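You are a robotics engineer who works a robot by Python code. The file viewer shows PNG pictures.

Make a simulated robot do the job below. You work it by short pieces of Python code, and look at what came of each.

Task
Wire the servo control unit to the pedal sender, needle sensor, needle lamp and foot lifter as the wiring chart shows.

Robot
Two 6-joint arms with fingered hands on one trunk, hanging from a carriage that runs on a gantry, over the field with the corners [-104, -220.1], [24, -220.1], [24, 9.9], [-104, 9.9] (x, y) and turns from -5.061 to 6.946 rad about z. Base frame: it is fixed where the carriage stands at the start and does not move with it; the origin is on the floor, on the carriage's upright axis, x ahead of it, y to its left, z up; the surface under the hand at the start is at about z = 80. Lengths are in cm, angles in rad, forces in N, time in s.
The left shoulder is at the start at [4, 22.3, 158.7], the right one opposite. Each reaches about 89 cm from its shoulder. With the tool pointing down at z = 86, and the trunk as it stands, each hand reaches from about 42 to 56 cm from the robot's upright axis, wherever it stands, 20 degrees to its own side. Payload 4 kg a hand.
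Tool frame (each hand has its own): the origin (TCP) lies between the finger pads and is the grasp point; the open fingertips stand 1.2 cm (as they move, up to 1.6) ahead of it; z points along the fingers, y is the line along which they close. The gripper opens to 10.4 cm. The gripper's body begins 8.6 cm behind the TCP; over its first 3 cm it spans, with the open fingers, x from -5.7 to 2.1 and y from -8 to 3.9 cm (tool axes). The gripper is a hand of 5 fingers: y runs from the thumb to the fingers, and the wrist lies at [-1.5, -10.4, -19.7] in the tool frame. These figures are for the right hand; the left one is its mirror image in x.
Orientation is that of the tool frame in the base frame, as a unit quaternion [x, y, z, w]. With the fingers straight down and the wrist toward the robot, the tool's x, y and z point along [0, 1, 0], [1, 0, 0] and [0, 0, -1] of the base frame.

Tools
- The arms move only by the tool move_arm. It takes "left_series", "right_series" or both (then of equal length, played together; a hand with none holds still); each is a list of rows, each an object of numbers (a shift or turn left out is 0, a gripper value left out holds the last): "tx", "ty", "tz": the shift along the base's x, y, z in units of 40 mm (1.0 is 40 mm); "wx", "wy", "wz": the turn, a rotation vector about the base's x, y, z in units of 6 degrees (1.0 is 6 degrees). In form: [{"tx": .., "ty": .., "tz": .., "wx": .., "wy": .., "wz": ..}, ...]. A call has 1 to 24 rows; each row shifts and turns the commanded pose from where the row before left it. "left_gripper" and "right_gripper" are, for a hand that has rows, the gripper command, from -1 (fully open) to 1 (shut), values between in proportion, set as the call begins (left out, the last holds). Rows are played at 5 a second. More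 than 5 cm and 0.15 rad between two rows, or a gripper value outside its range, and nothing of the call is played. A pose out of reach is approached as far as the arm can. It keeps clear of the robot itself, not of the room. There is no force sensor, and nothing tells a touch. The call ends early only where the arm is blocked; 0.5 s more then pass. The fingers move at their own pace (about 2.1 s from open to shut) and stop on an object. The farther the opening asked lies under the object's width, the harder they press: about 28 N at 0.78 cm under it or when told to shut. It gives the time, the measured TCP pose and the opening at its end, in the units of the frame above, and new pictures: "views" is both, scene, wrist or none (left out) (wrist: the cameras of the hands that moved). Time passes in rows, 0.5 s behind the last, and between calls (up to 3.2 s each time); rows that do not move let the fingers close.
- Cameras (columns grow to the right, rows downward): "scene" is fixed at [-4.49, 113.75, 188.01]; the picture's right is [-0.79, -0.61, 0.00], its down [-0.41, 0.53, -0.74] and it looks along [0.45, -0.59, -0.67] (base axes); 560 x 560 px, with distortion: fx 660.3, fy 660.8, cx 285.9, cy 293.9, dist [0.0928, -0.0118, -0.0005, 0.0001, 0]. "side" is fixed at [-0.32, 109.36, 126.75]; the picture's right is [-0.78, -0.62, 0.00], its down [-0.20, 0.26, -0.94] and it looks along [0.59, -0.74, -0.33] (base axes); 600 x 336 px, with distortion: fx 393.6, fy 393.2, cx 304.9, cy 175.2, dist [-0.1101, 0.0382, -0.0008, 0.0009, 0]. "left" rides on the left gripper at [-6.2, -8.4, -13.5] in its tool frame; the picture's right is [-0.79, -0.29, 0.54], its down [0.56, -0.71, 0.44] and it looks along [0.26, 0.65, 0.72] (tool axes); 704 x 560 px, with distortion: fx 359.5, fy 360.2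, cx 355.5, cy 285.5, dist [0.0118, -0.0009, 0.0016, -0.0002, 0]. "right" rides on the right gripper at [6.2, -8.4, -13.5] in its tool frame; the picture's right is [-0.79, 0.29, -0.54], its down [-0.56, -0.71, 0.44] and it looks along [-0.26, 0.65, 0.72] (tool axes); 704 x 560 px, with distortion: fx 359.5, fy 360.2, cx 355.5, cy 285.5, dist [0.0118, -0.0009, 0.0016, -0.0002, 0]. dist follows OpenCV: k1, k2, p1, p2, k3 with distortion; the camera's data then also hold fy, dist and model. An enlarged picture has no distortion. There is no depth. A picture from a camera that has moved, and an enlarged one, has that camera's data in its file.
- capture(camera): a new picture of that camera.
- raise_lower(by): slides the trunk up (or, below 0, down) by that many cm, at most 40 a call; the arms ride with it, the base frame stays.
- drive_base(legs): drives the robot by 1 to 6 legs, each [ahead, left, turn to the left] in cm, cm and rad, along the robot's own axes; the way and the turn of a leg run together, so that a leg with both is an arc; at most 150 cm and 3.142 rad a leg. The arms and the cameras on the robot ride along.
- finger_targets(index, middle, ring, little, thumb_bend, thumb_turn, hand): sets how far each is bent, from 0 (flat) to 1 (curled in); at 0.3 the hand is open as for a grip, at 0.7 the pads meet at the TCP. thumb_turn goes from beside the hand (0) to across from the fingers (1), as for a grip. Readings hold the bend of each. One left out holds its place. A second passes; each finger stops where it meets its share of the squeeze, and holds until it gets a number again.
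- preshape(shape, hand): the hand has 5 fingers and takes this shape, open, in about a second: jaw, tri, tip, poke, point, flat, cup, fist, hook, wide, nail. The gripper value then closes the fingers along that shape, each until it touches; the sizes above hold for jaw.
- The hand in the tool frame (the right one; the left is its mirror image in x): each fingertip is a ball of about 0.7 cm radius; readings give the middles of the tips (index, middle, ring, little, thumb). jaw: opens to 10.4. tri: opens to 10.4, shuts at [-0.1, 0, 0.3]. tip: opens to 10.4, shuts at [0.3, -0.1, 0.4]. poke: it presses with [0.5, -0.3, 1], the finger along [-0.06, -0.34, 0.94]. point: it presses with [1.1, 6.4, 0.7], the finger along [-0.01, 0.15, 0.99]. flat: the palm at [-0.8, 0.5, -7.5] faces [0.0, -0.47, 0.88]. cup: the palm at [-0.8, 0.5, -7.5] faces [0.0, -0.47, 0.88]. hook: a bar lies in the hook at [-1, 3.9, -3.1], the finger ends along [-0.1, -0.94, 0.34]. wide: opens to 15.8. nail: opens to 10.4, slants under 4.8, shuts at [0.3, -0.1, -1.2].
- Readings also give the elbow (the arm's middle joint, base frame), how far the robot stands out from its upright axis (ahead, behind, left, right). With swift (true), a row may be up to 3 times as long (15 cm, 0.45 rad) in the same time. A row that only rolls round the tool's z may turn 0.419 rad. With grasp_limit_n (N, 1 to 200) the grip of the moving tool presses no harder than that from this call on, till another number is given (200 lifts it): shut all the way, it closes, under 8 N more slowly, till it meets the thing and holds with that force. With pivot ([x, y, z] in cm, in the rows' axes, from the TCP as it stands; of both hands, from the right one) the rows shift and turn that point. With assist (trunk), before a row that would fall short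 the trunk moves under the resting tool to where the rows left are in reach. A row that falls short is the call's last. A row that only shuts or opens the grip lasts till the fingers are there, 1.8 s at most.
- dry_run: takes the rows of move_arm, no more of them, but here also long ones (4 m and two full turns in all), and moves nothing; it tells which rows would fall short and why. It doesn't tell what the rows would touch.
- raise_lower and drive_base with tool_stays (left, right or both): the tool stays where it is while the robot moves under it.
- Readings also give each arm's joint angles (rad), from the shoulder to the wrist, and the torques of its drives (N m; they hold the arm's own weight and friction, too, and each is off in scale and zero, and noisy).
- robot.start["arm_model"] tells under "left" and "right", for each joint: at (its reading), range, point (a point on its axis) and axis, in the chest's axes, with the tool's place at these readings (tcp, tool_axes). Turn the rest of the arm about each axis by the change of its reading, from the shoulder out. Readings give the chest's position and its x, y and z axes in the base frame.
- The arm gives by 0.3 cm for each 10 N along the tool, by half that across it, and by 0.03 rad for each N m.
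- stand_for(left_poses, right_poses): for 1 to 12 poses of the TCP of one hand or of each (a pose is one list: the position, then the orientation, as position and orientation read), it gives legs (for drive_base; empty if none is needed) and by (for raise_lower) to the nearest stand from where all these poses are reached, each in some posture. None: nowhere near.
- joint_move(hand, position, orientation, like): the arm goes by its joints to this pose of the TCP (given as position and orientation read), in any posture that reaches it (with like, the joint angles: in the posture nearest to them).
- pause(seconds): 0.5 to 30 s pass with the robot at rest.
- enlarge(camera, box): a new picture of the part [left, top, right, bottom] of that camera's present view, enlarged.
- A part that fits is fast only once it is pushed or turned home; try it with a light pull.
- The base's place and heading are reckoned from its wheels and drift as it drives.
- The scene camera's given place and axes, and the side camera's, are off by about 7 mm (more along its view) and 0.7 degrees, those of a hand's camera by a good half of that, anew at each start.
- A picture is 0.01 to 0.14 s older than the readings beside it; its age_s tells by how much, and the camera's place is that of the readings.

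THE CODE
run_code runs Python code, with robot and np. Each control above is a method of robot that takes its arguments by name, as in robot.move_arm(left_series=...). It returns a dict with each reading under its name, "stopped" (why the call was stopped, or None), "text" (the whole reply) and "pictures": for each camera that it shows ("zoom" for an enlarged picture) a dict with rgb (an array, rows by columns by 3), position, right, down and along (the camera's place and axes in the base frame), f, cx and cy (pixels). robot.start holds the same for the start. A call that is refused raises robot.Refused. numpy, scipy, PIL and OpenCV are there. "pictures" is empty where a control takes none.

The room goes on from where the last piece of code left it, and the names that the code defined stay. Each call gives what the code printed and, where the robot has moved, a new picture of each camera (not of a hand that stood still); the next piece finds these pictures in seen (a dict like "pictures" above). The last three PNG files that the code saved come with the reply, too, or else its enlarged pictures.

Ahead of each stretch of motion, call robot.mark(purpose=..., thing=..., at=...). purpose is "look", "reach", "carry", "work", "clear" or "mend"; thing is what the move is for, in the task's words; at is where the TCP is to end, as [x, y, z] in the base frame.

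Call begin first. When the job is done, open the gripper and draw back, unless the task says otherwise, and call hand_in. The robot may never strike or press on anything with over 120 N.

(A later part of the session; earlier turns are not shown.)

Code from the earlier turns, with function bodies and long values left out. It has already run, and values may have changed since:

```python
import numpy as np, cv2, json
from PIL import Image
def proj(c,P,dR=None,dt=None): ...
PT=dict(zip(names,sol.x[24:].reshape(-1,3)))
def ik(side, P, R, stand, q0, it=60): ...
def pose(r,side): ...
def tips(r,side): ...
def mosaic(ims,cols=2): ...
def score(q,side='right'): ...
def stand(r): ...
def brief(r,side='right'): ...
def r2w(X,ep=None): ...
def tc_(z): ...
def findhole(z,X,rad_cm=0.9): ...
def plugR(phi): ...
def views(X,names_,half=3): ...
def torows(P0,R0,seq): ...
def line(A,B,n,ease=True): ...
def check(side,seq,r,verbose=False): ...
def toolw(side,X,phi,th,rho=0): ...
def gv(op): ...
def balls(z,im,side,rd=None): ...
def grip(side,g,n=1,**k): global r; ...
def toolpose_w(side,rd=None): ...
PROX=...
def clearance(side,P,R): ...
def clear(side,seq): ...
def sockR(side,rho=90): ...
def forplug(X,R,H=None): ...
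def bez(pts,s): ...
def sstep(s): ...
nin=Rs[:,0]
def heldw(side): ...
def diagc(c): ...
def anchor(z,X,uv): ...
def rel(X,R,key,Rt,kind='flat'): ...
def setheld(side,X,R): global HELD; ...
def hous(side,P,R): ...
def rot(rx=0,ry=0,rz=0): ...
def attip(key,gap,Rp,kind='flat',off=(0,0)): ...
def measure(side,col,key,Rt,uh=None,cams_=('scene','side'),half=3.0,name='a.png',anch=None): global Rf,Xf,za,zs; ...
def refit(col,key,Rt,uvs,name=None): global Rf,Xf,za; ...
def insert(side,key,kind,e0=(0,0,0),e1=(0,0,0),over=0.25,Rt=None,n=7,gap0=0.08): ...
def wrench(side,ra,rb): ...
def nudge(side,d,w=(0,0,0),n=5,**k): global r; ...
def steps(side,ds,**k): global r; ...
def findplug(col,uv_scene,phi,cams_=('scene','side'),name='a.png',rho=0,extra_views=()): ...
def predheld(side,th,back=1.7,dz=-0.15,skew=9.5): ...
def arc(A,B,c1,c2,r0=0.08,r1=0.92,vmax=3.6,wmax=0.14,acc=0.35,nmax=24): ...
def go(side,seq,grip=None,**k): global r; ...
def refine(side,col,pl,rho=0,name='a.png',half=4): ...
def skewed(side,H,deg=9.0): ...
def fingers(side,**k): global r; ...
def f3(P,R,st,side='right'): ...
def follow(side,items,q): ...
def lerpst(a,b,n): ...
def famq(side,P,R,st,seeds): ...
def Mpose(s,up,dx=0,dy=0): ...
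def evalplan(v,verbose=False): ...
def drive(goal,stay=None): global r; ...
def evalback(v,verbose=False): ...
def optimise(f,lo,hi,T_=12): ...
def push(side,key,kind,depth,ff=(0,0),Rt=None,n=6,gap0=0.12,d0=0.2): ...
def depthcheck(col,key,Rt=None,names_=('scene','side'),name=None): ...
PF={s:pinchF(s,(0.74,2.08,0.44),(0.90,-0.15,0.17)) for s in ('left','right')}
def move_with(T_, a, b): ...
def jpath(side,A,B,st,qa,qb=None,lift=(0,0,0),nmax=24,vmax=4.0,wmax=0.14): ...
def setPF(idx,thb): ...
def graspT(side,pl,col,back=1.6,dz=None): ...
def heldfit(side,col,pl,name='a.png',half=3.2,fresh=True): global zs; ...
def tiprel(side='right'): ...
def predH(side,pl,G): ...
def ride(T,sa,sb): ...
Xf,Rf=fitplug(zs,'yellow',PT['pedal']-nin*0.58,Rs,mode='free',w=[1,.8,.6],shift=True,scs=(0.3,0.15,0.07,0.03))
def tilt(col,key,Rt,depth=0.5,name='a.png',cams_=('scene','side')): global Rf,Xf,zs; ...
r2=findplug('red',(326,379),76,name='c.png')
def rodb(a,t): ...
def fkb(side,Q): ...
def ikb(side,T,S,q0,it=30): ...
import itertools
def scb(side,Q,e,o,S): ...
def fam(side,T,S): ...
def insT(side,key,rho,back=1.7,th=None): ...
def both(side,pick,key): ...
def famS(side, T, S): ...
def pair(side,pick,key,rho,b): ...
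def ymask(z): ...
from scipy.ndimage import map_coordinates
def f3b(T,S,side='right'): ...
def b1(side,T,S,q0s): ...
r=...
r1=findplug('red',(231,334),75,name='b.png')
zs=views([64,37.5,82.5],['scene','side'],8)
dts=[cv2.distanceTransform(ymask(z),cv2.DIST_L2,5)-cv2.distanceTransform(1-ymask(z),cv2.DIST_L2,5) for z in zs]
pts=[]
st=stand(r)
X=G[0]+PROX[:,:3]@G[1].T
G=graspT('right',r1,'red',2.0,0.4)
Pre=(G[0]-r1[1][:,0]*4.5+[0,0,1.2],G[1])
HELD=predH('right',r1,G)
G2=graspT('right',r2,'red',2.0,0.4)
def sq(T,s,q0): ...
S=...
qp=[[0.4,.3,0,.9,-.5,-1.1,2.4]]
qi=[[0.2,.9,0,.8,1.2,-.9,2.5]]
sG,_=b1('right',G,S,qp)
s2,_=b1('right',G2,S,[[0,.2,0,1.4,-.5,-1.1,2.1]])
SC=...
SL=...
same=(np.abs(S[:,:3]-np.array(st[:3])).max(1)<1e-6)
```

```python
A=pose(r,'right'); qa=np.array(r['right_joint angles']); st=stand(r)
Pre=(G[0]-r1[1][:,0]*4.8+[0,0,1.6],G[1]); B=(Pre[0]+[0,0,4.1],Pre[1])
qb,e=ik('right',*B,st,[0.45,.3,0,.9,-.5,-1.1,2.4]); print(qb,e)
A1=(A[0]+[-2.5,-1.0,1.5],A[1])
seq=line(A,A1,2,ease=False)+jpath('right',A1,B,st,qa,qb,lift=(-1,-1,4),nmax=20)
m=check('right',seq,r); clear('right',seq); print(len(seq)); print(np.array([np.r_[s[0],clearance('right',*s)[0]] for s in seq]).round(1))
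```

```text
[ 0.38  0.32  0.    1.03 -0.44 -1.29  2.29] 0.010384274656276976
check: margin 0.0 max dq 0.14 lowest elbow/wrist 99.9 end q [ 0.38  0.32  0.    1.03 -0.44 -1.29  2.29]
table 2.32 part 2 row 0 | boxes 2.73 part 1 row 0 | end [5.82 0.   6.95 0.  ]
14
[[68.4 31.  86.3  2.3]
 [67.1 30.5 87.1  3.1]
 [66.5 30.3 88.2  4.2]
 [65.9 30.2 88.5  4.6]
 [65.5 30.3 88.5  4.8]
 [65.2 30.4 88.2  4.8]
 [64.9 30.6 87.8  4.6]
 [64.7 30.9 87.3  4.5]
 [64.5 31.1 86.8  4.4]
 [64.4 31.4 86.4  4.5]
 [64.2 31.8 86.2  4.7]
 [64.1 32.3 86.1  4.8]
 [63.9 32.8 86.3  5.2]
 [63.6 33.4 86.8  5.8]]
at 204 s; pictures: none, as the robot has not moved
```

```python
seq=jpath('right',A,B,st,qa,qb,lift=(-1,-1.5,4.5),nmax=20)
m=check('right',seq,r); clear('right',seq); print(len(seq))
cl=np.array([clearance('right',*s) for s in seq]); assert m>0.12 and cl[:,0].min()>1.5 and cl[:,2].min()>1.2
robot.mark(purpose='mend',thing='pick up the fallen red plug',at=[float(a) for a in G[0]])
go('right',seq,grip=gv(2.2),grasp_limit_n=6)
r=robot.raise_lower(by=-4.1); brief(r)
r1=refine('right','red',r1,half=6); Xp,Rp=r1; tiprel()
```

```text
check: margin 0.16 max dq 0.15 lowest elbow/wrist 101.0 end q [ 0.38  0.32  0.    1.03 -0.44 -1.29  2.29]
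table 2.78 part 2 row 0 | boxes 2.53 part 1 row 0 | end [5.82 0.   6.95 0.  ]
12
t 207.3 stop None pos [63.64, 33.38, 86.64] quat [0.926, 0.276, 0.232, -0.117] open 2.04 q [0.389, 0.319, 0.0, 1.016, -0.436, -1.286, 2.295] base [-10.67, 9.25, 1.133] chest [-10.62, 8.99, 136.09]
  err [ 0.02  0.03 -0.12] [ 0.11  0.06 -0.13] tips [0.74, 1.78, 0.44] [-0.04, -1.87, 0.27]
t 208.5 stop None pos [63.68, 33.53, 82.61] quat [0.926, 0.274, 0.232, -0.118] open 2.04 q [0.389, 0.319, 0.0, 1.018, -0.435, -1.286, 2.295] base [-10.67, 9.25, 1.133] chest [-10.65, 8.99, 131.85]
red [68.72 38.56 80.6 ] 47.5 shift [ 0.12 -0.08  0.07]
tips rel plug [[-6.68, -1.61, 1.84], [-6.59, 2.12, 1.93]]
at 208 s; pictures: scene, right, left, side, a.png
```

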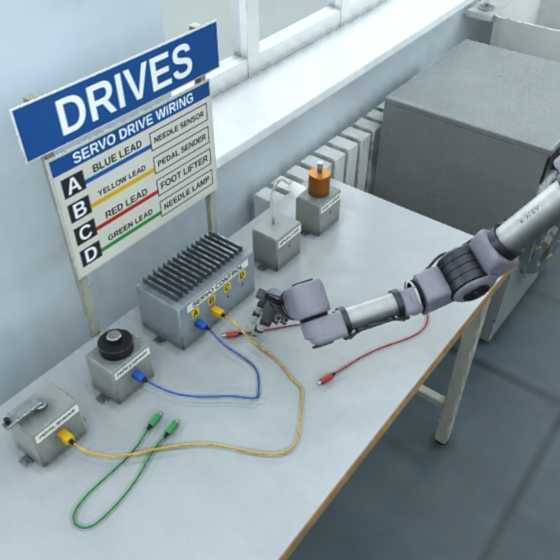

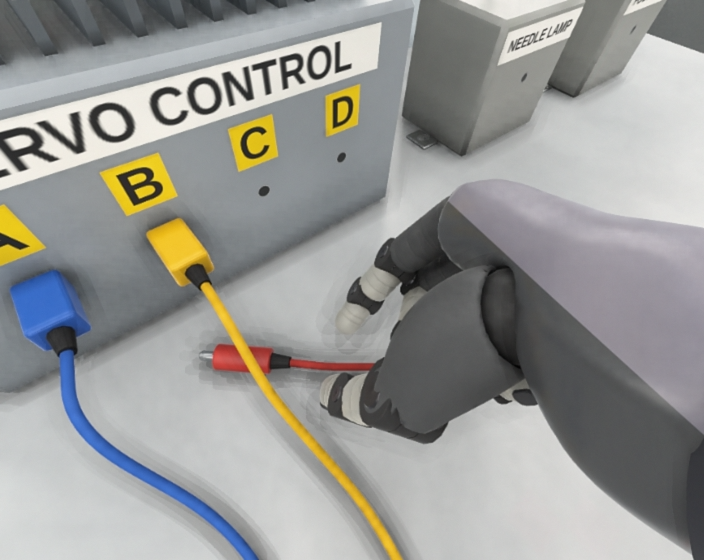

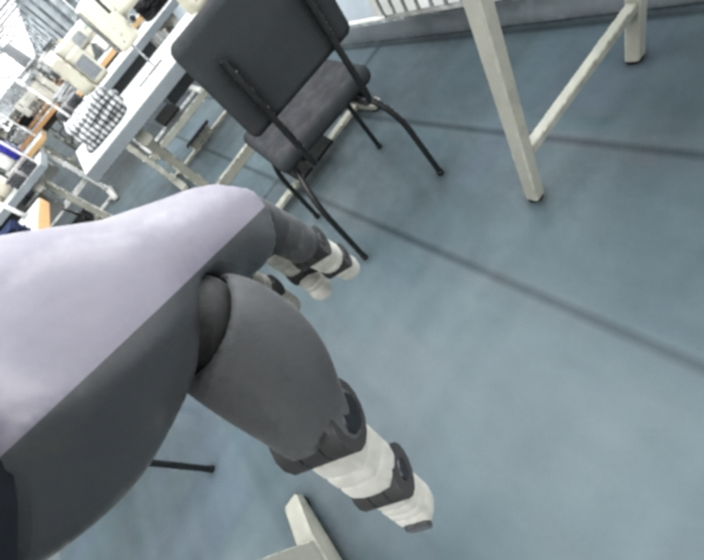

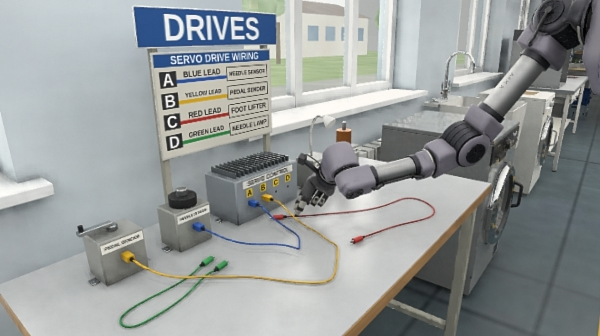

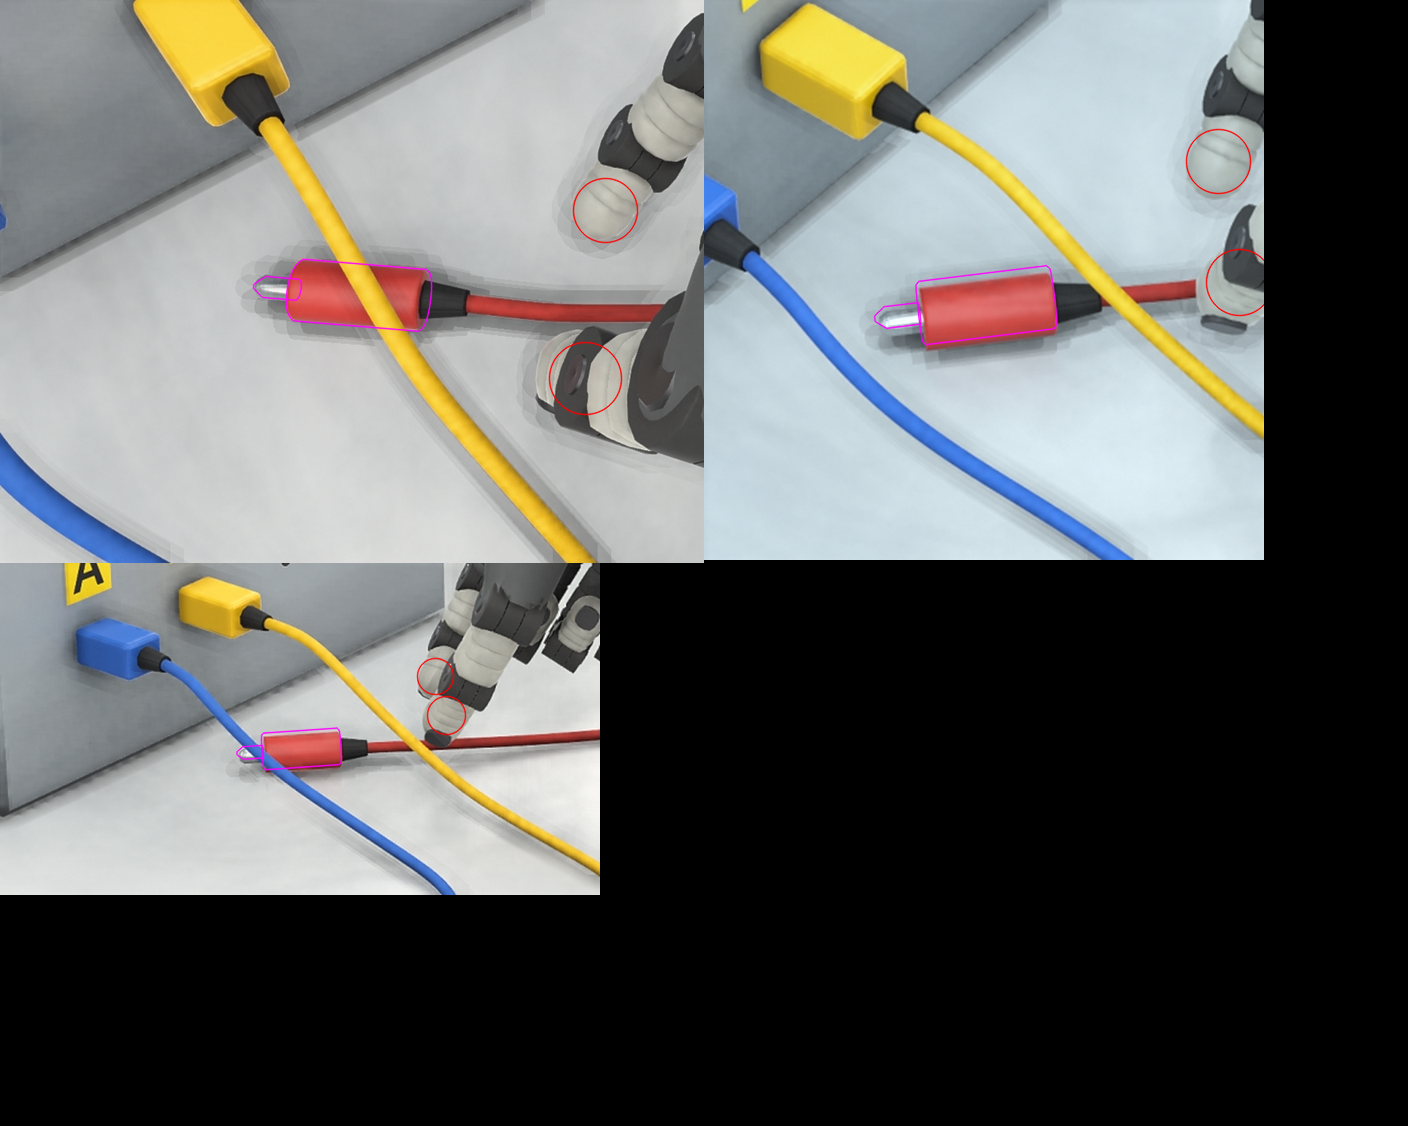

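```python
Rp=plugR(47.5)
steps('right',[(Rp@np.array([2.2,-0.25,-1.0]),2),(Rp@np.array([2.1,0,-0.2]),3),(Rp@np.array([0.35,0,-0.28]),1)])
r1=refine('right','red',r1,half=3.5); Xp,Rp=r1; tiprel()
```

```text
t 210.0 stop None pos [66.77, 36.72, 81.07] quat [0.926, 0.274, 0.232, -0.118] open 2.04 q [0.618, 0.3, 0.0, 0.592, -0.522, -1.086, 2.361] base [-10.67, 9.25, 1.133] chest [-10.65, 8.98, 131.85]
  tips [0.74, 1.78, 0.44] [-0.04, -1.87, 0.27]
red [68.63 38.52 80.5 ] 48.1 shift [-0.09 -0.04 -0.1 ]
tips rel plug [[-2.17, -1.75, 0.4], [-2.04, 1.98, 0.49]]
at 210 s; pictures: scene, right, side, a.png
```

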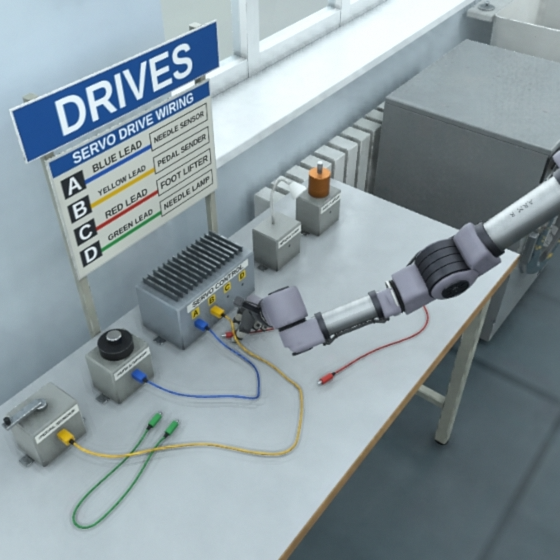

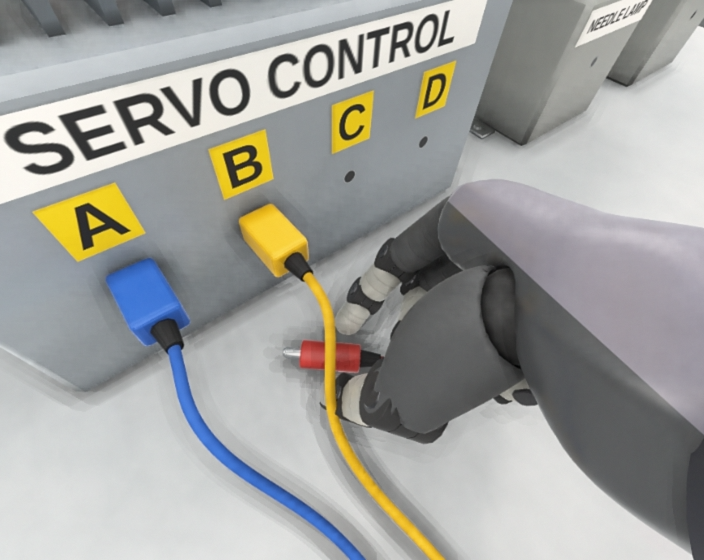

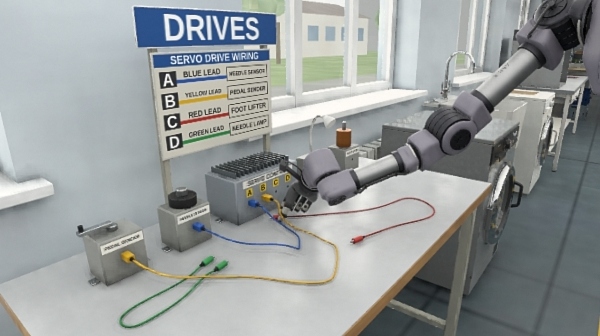

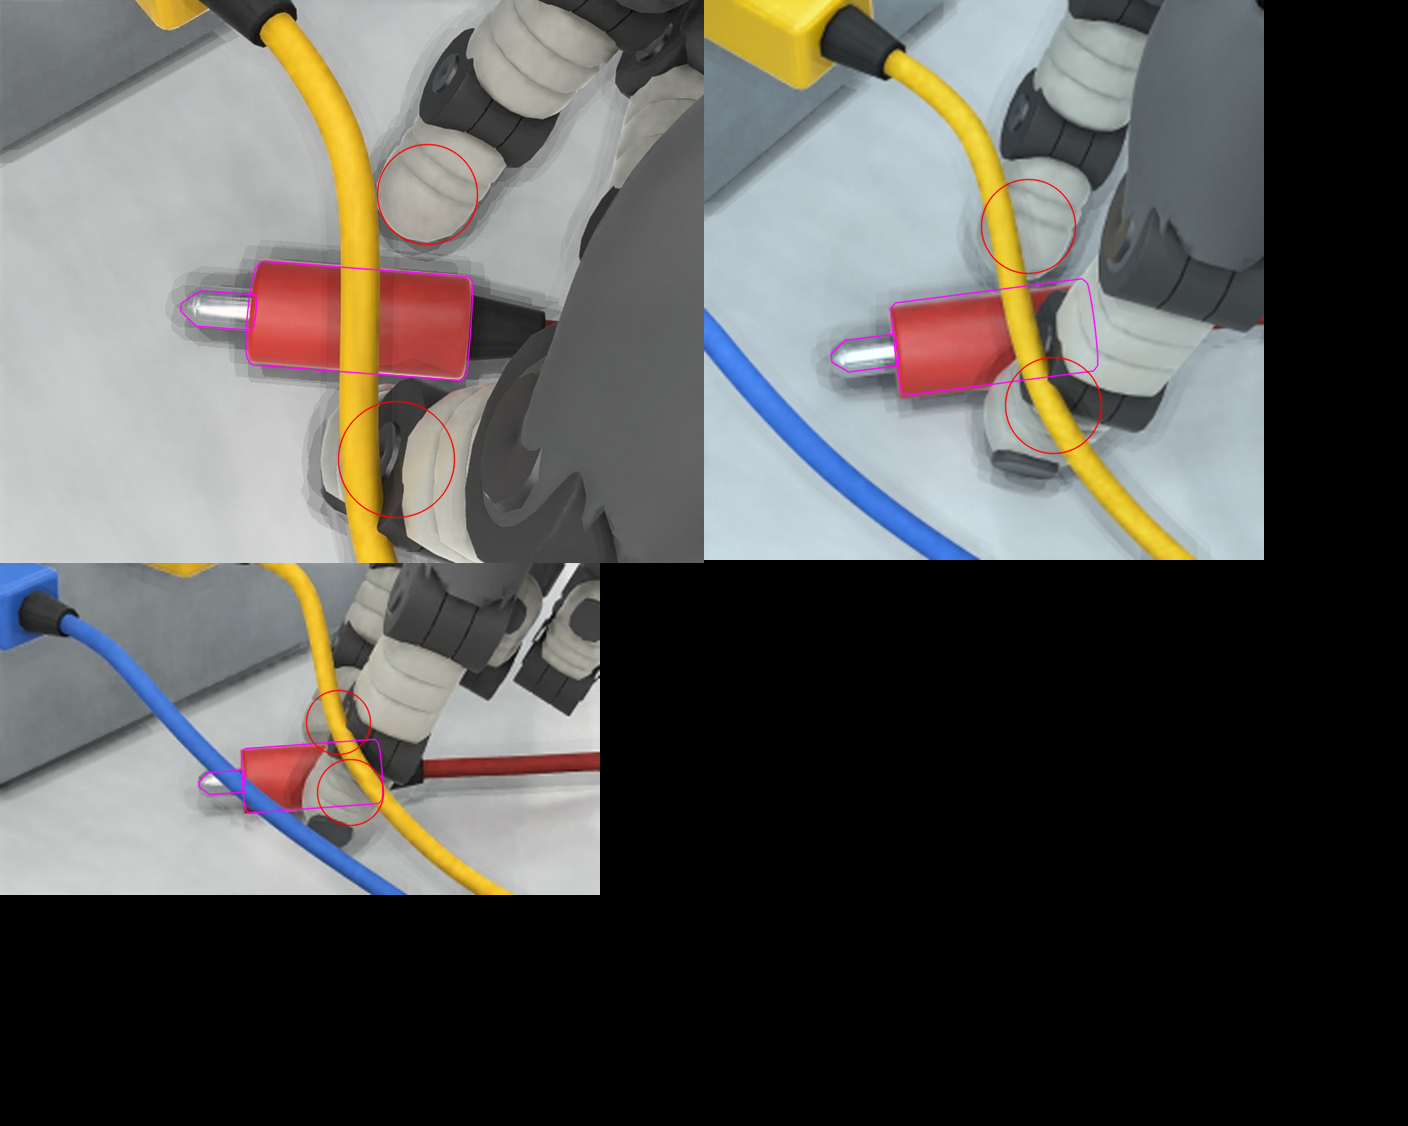

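```python
grip('right',1,n=5,grasp_limit_n=6)
h=heldfit('right','red',r1); print(HELD)
```

```text
t 212.0 stop None pos [66.95, 36.76, 81.24] quat [0.926, 0.275, 0.232, -0.118] open 0.37 q [0.618, 0.302, 0.0, 0.597, -0.522, -1.087, 2.361] base [-10.67, 9.25, 1.133] chest [-10.64, 9.0, 131.85]
  tips [0.6, 1.06, 0.57] [-0.08, -1.09, 0.35] [0.67, 1.0, 1.0, 1.0, 0.69, 1.0]
[68.72 38.48 80.4 ] 49.5 z row [-0.01 -0.08  1.  ]
tips in plug frame [[-1.96 -1.03  0.44]
 [-2.08  1.22  0.68]]
(array([ 1.68, -0.35,  1.97]), array([[ 0.82, -0.31,  0.48],
       [-0.26, -0.95, -0.17],
       [ 0.51,  0.02, -0.86]]))
at 212 s; pictures: scene, right, side, a.png
```

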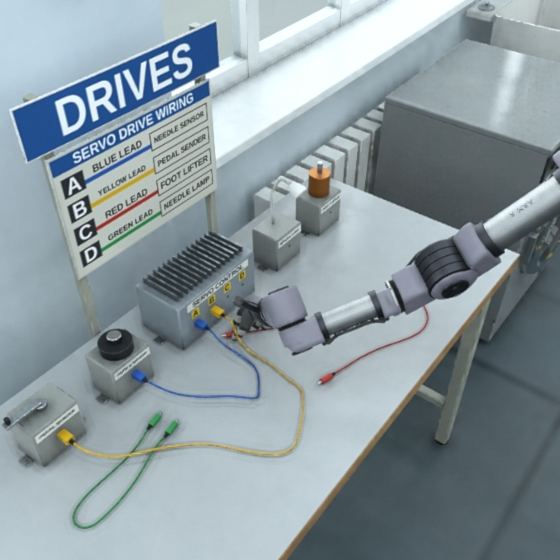

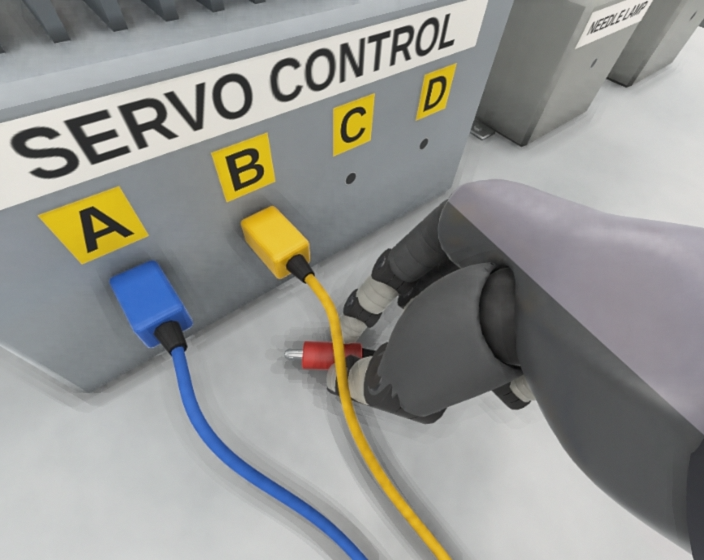

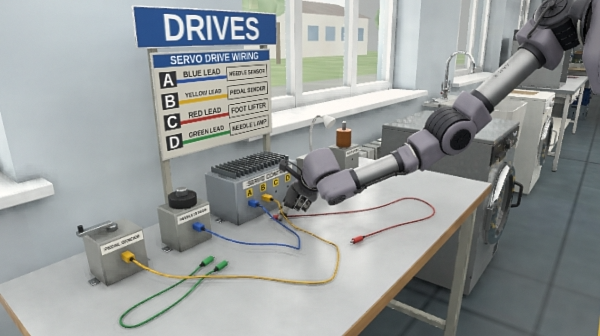

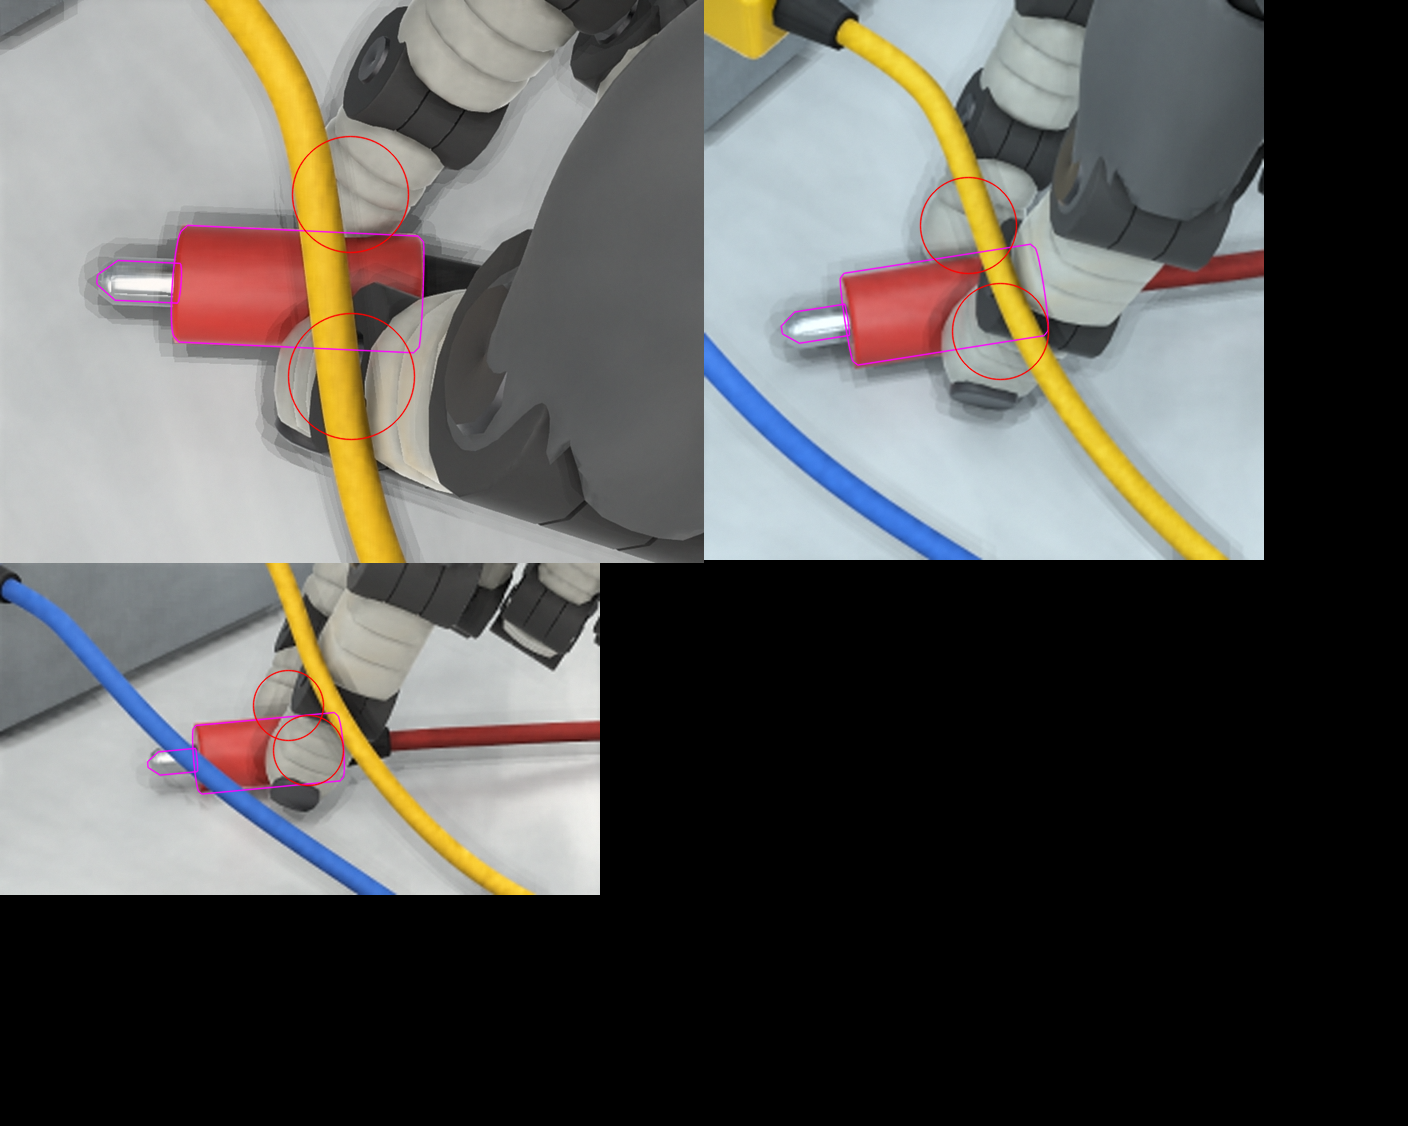

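```python
def normroll(side):
    global HELD
    X,R=HELD; y=-PF[side][1][:,1]*(1 if side=='right' else -1); y=y-R[:,0]*(y@R[:,0]); y/=np.linalg.norm(y); HELD=(X,np.array([R[:,0],y,np.cross(R[:,0],y)]).T)
normroll('right'); print(HELD)
st=stand(r); qa=np.array(r['right_joint angles']); A=pose(r,'right'); ax=plugR(48)[:,0]
A1=(A[0]-ax*4.6+[0,0,1.6],A[1])
for rho in (84,88,92):
    Rc=sockR('right',rho); Tq=attip('C',1.0,Rc,'round'); qb,e=ik('right',*Tq,st,[0.3,.7,0,.9,1.2,-.8,2.7]); print(rho,qb.round(2),round(score(qb),2),np.round(clearance('right',*Tq),1))
Rc=sockR('right',88); Tq=attip('C',1.0,Rc,'round'); qb,e=ik('right',*Tq,st,[0.3,.7,0,.9,1.2,-.8,2.7])
seq=[(A[0]-ax*0.5+[0,0,0.6],A[1]),(A[0]-ax*2.4+[0,0,1.0],A[1]),A1]+jpath('right',A1,Tq,st,qa,qb,lift=(0,-1.0,6),nmax=20)
print(len(seq)); check('right',seq,r); clear('right',seq[1:])
for P,R in seq:
    X=r2w(P+R@HELD[0]); a=(R@HELD[1])[:,0]; print((X+a*0.95).round(1),a.round(2),np.round(clearance('right',P,R),1))
```

```text
(array([ 1.68, -0.35,  1.97]), array([[ 0.82, -0.27,  0.51],
       [-0.26, -0.96, -0.09],
       [ 0.51, -0.06, -0.86]]))
84 [ 0.07  0.79  0.    1.25  1.15 -0.68  2.94] 0.06 [1.8 2.  2.5 1. ]
88 [ 0.06  0.8   0.    1.23  1.28 -0.61  2.85] 0.15 [1.6 2.  2.5 1. ]
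92 [ 0.06  0.8   0.    1.2   1.43 -0.57  2.73] 0.27 [1.4 2.  2.5 1. ]
16
check: margin 0.15 max dq 0.18 lowest elbow/wrist 97.8 end q [ 0.06  0.8   0.    1.23  1.28 -0.61  2.85]
table 1.29 part 0 row 0 | boxes 2.48 part 1 row 14 | end [1.57 2.   2.48 1.  ]
[69.  38.8 81. ] [ 0.65  0.76 -0.01] [0.9 0.  4.  0. ]
[67.7 37.4 81.4] [ 0.65  0.76 -0.01] [1.3 0.  5.2 0. ]
[66.3 35.8 82. ] [ 0.65  0.76 -0.01] [1.9 0.  6.7 0. ]
[66.6 35.2 83.5] [0.66 0.75 0.02] [3.2 0.  6.4 0. ]
[67.  34.6 84.4] [0.69 0.72 0.08] [3.7 0.  6.1 0. ]
[67.4 34.2 84.9] [0.72 0.68 0.12] [3.9 0.  5.8 0. ]
[67.8 34.  85.2] [0.76 0.63 0.16] [3.7 4.  5.6 0. ]
[68.2 33.8 85.3] [0.79 0.58 0.19] [3.2 4.  5.4 0. ]
[68.6 33.6 85.3] [0.83 0.51 0.21] [2.8 4.  5.2 0. ]
[69.1 33.5 85.3] [0.87 0.45 0.22] [2.3 4.  5.  0. ]
[69.5 33.4 85.3] [0.9  0.37 0.21] [1.9 2.  4.7 0. ]
[70.  33.3 85.3] [0.93 0.3  0.19] [1.6 2.  4.4 1. ]
[70.5 33.1 85.3] [0.96 0.22 0.16] [1.4 2.  4.  1. ]
[71.  32.9 85.3] [0.98 0.15 0.12] [1.3 2.  3.5 1. ]
[71.5 32.7 85.3] [1.   0.07 0.07] [1.4 2.  3.  1. ]
[72.  32.4 85.4] [1.   0.01 0.  ] [1.6 2.  2.5 1. ]
at 212 s; pictures: none, as the robot has not moved
```

```python
seq=seq[:3]+jpath('right',A1,Tq,st,qa,qb,lift=(0,-1.0,7.5),nmax=20)
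assert check('right',seq,r)>0.1
robot.mark(purpose='carry',thing='first red plug to socket C',at=[float(a) for a in Tq[0]])
go('right',seq)
measure('right','red','C',Rc,anch=('scene','side'),half=2.6)
print(proj(tc_(zs[0]),PT['C']))
```

```text
check: margin 0.14 max dq 0.18 lowest elbow/wrist 97.8 end q [ 0.06  0.8   0.    1.23  1.28 -0.61  2.85]
t 215.7 stop None pos [68.67, 31.51, 85.37] quat [0.681, -0.28, 0.097, -0.669] open 0.43 q [0.063, 0.789, 0.0, 1.222, 1.269, -0.607, 2.847] base [-10.67, 9.25, 1.133] chest [-10.66, 8.99, 131.85]
  err [ 0.07 -0.08 -0.25] [-0.12 -0.29 -0.1 ] tips [0.63, 1.11, 0.53] [-0.21, -1.04, 0.29]
scene anchor shift px [0.22 0.85]
side anchor shift px [0.16 1.18]
tip rel socket [-1.14  0.03  0.07] front [-2.08 -0.01 -0.06] rot err deg (roll,pitch,yaw) [-5.81 -8.23  2.05]
moved in hand [-0.2   0.08  0.18] [-5.7  -7.93  2.15]
[161.37 287.03]
at 216 s; pictures: scene, right, side, a.png
```

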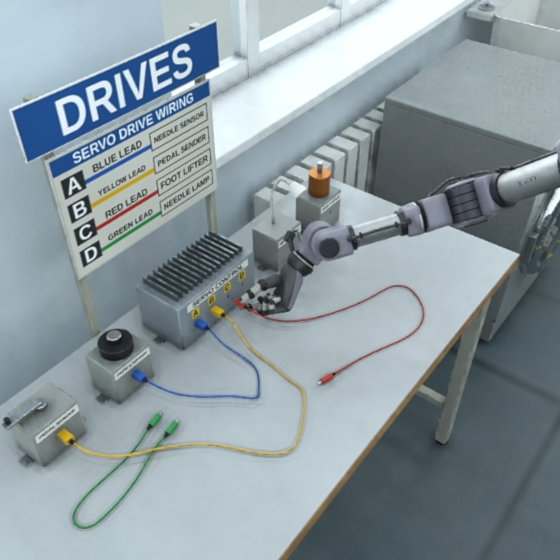

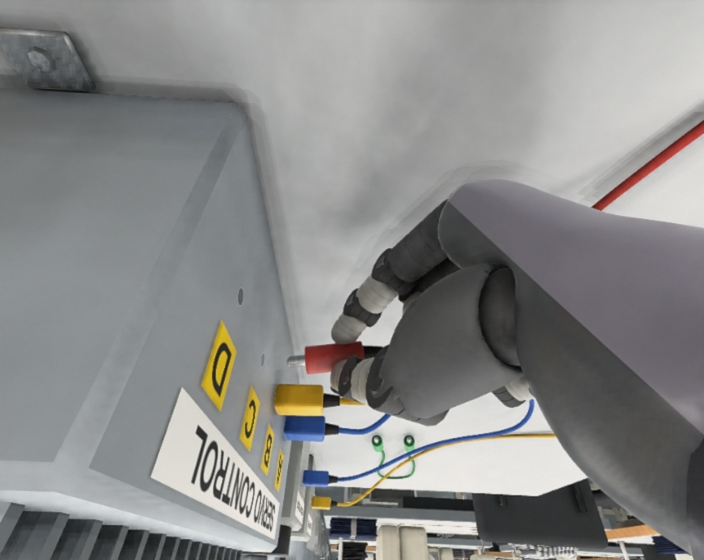

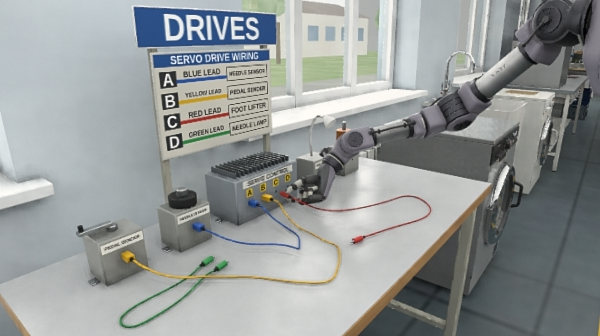

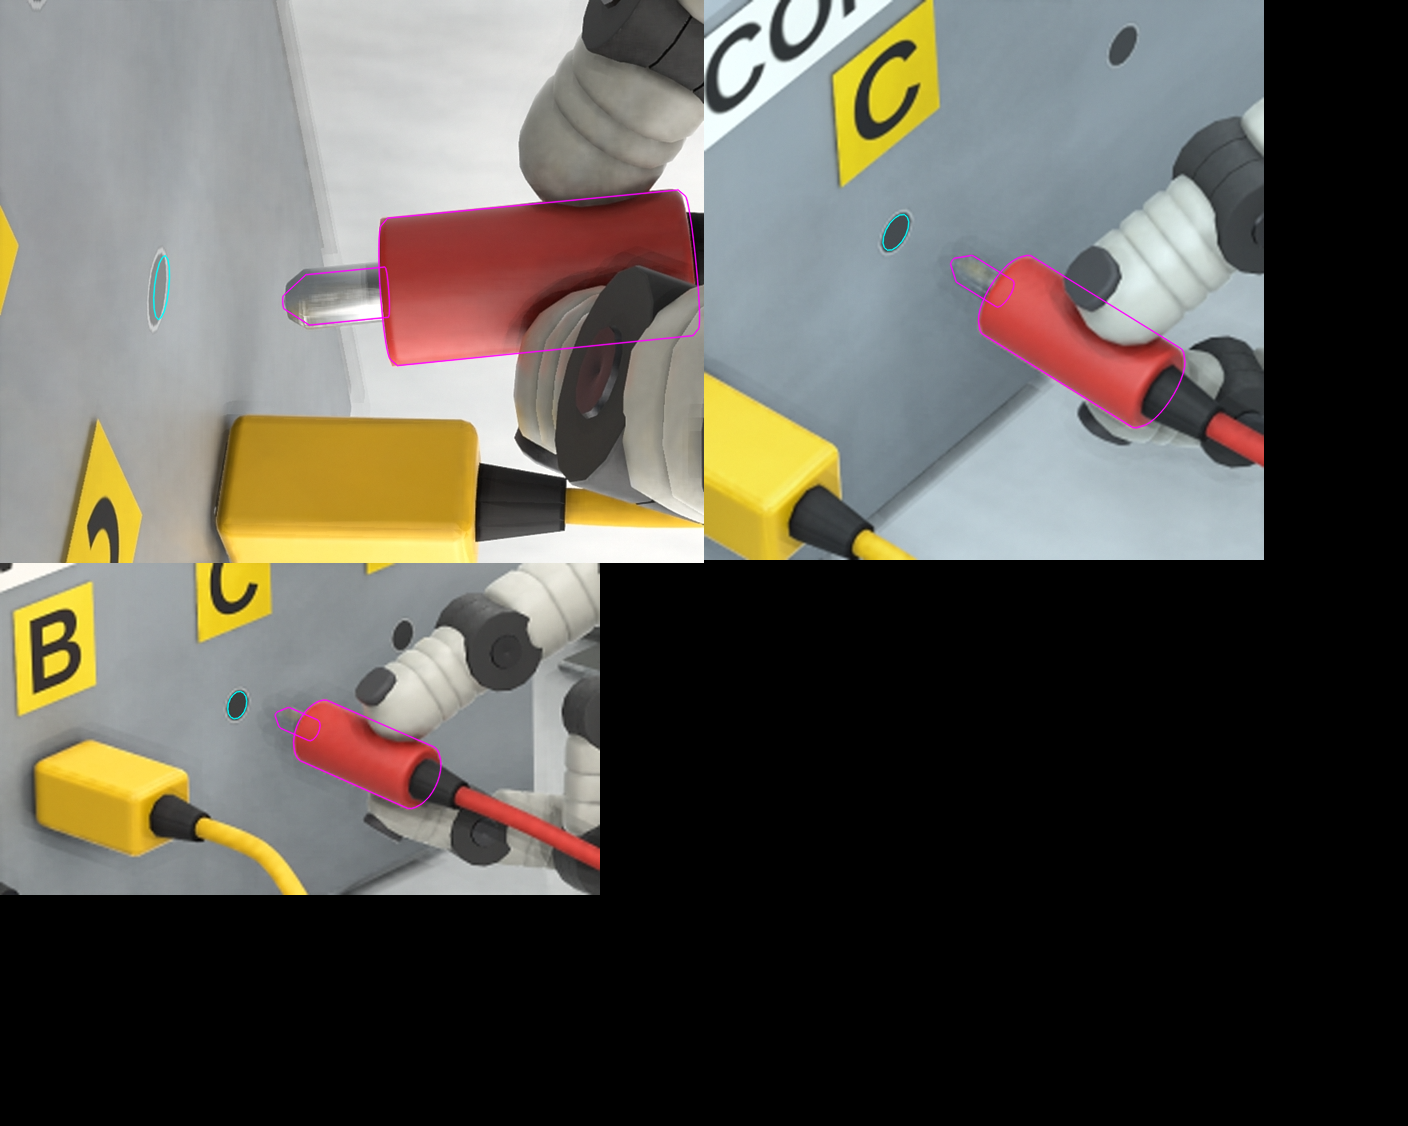

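```python
uvs=[np.array([158.0,290.0]),findhole(zs[1],PT['C'],0.35)[0],findhole(zs[2],PT['C'],0.35)[0]]
refit('red','C',Rc,uvs,name='a.png')
print((r2w(tips(r,'right'))[[0,4]]-Xf)@Rf)
setheld('right',Xf,Rf); normroll('right')
for rho in (80,84,88):
  for d in (0.15,-0.95,-1.8):
    T=attip('C',d,sockR('right',rho),'round'); q,e=ik('right',*T,st,r['right_joint angles']); print(rho,d,round(score(q),2),np.round(clearance('right',*T),1),hous('right',*T))
```

```text
right anchor shift px [-3.37  2.97]
scene anchor shift px [0.22 0.85]
side anchor shift px [0.16 1.18]
tip rel socket [-1.14  0.01  0.06] front [-2.08 -0.03 -0.08] rot err deg (roll,pitch,yaw) [-5.86 -8.18  1.94]
[[-1.94 -1.01  0.46]
 [-1.88  1.31  0.67]]
80 0.15 0.0 [2.5 2.  1.4 1. ] (np.float64(4.37), array([69.53, 18.43, 96.52]))
80 -0.95 0.01 [2.5 2.  0.3 1. ] (np.float64(4.37), array([70.63, 18.43, 96.52]))
80 -1.8 0.06 [ 2.5  2.  -0.6  1. ] (np.float64(4.36), array([71.48, 18.44, 96.52]))
84 0.15 0.01 [2.4 2.  1.4 1. ] (np.float64(4.07), array([71.47, 16.24, 93.77]))
84 -0.95 0.07 [2.4 2.  0.3 1. ] (np.float64(4.07), array([72.57, 16.25, 93.77]))
84 -1.8 0.12 [ 2.4  2.  -0.6  1. ] (np.float64(4.07), array([73.42, 16.26, 93.77]))
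88 0.15 0.1 [2.2 7.  1.4 1. ] (np.float64(2.92), array([71.47, 15.7 , 92.62]))
88 -0.95 0.16 [2.2 7.  0.3 1. ] (np.float64(2.92), array([72.57, 15.7 , 92.62]))
88 -1.8 0.21 [ 2.2  7.  -0.6  1. ] (np.float64(2.92), array([73.42, 15.71, 92.62]))
at 216 s; pictures: a.png
```

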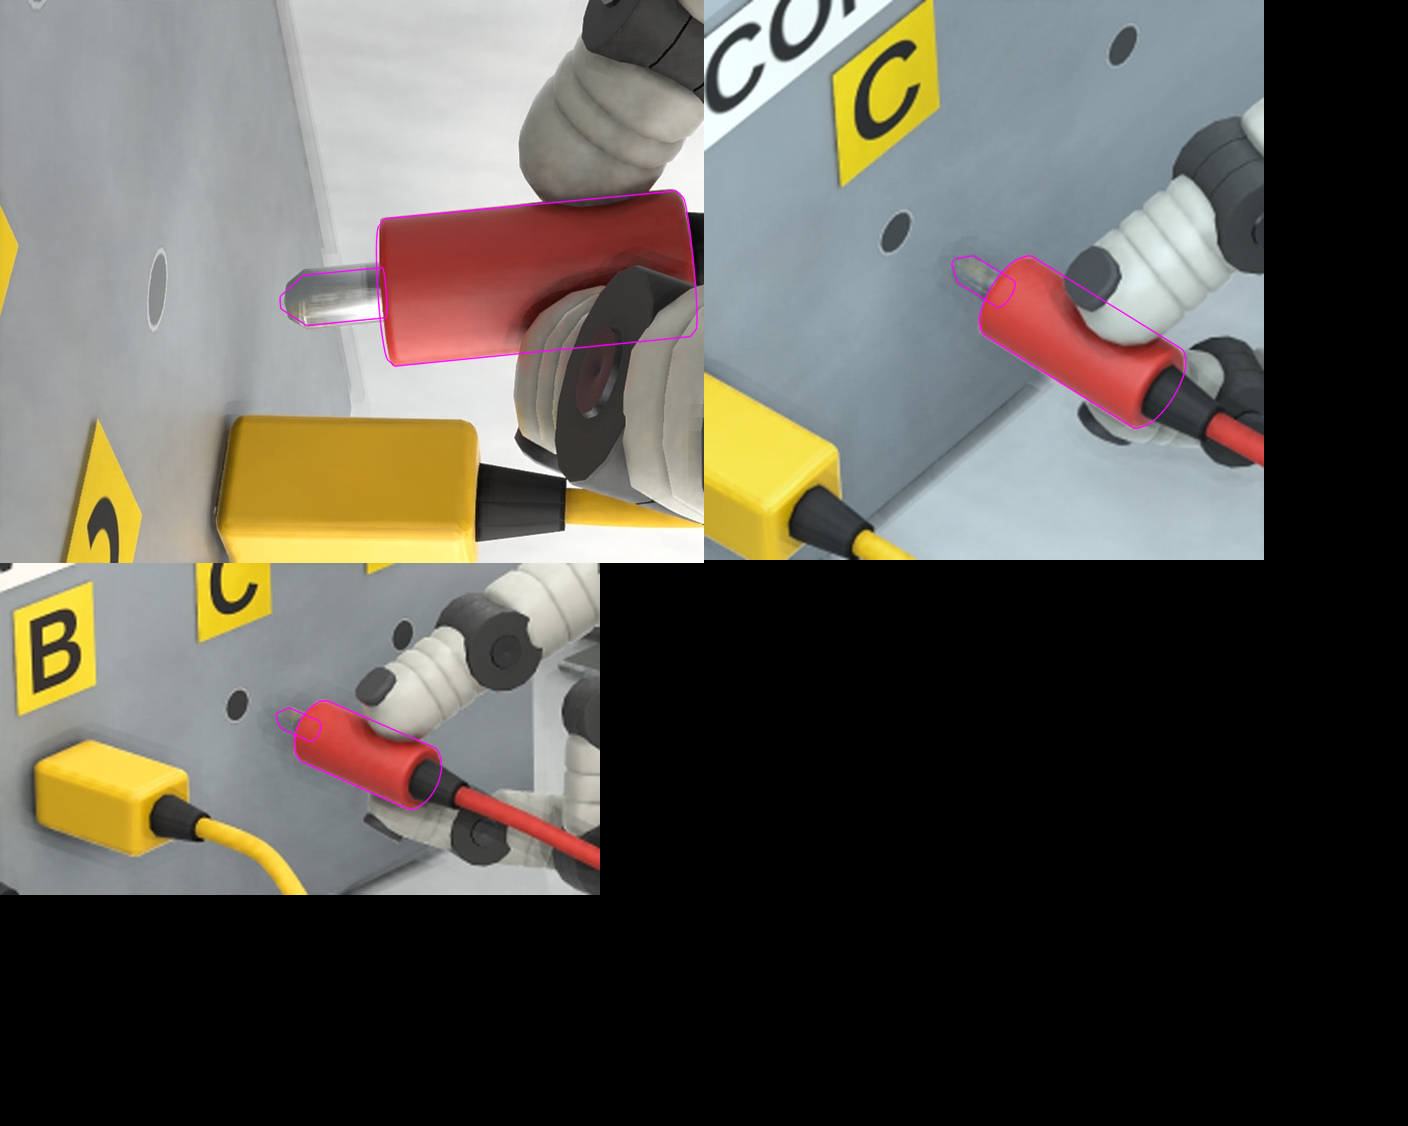

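```python
Rc=sockR('right',88)
seq=line(pose(r,'right'),attip('C',0.3,Rc,'round'),3)+[attip('C',d,Rc,'round') for d in (0.1,-0.15,-0.5,-0.85)]
assert check('right',seq,r)>0.05
robot.mark(purpose='work',thing='push red plug into socket C',at=[float(a) for a in seq[-1][0]])
r0=r; go('right',seq)
tilt('red','C',Rc,0.3)
zs=views(PT['C']-nin*1.5,['right','scene','side'],2.6); Image.fromarray(mosaic([z['rgb'] for z in zs],2)).save('b.png')
print((r2w(tips(r,'right'))[[0,4]]-Xf)@Rf)
```

```text
check: margin 0.09 max dq 0.05 lowest elbow/wrist 98.0 end q [ 0.19  0.8   0.    1.09  1.35 -0.76  2.85]
t 217.5 stop None pos [70.34, 31.64, 85.72] quat [0.683, -0.341, 0.06, -0.644] open 0.23 q [0.187, 0.805, 0.0, 1.094, 1.358, -0.759, 2.847] base [-10.67, 9.25, 1.133] chest [-10.88, 8.94, 132.03]
  err [-0.31 -0.   -0.05] [-0.07  0.37  0.23] tips [0.63, 1.11, 0.53] [-0.23, -0.92, 0.34]
tip rel socket [ 0.43  0.01 -0.  ] front [-0.52  0.02 -0.05] rot err deg (roll,pitch,yaw) [ 4.83 -2.97 -0.79]
[[-1.88 -0.8   0.69]
 [-1.73  1.39  0.4 ]]
at 217 s; pictures: scene, right, side, a.png, b.png
```

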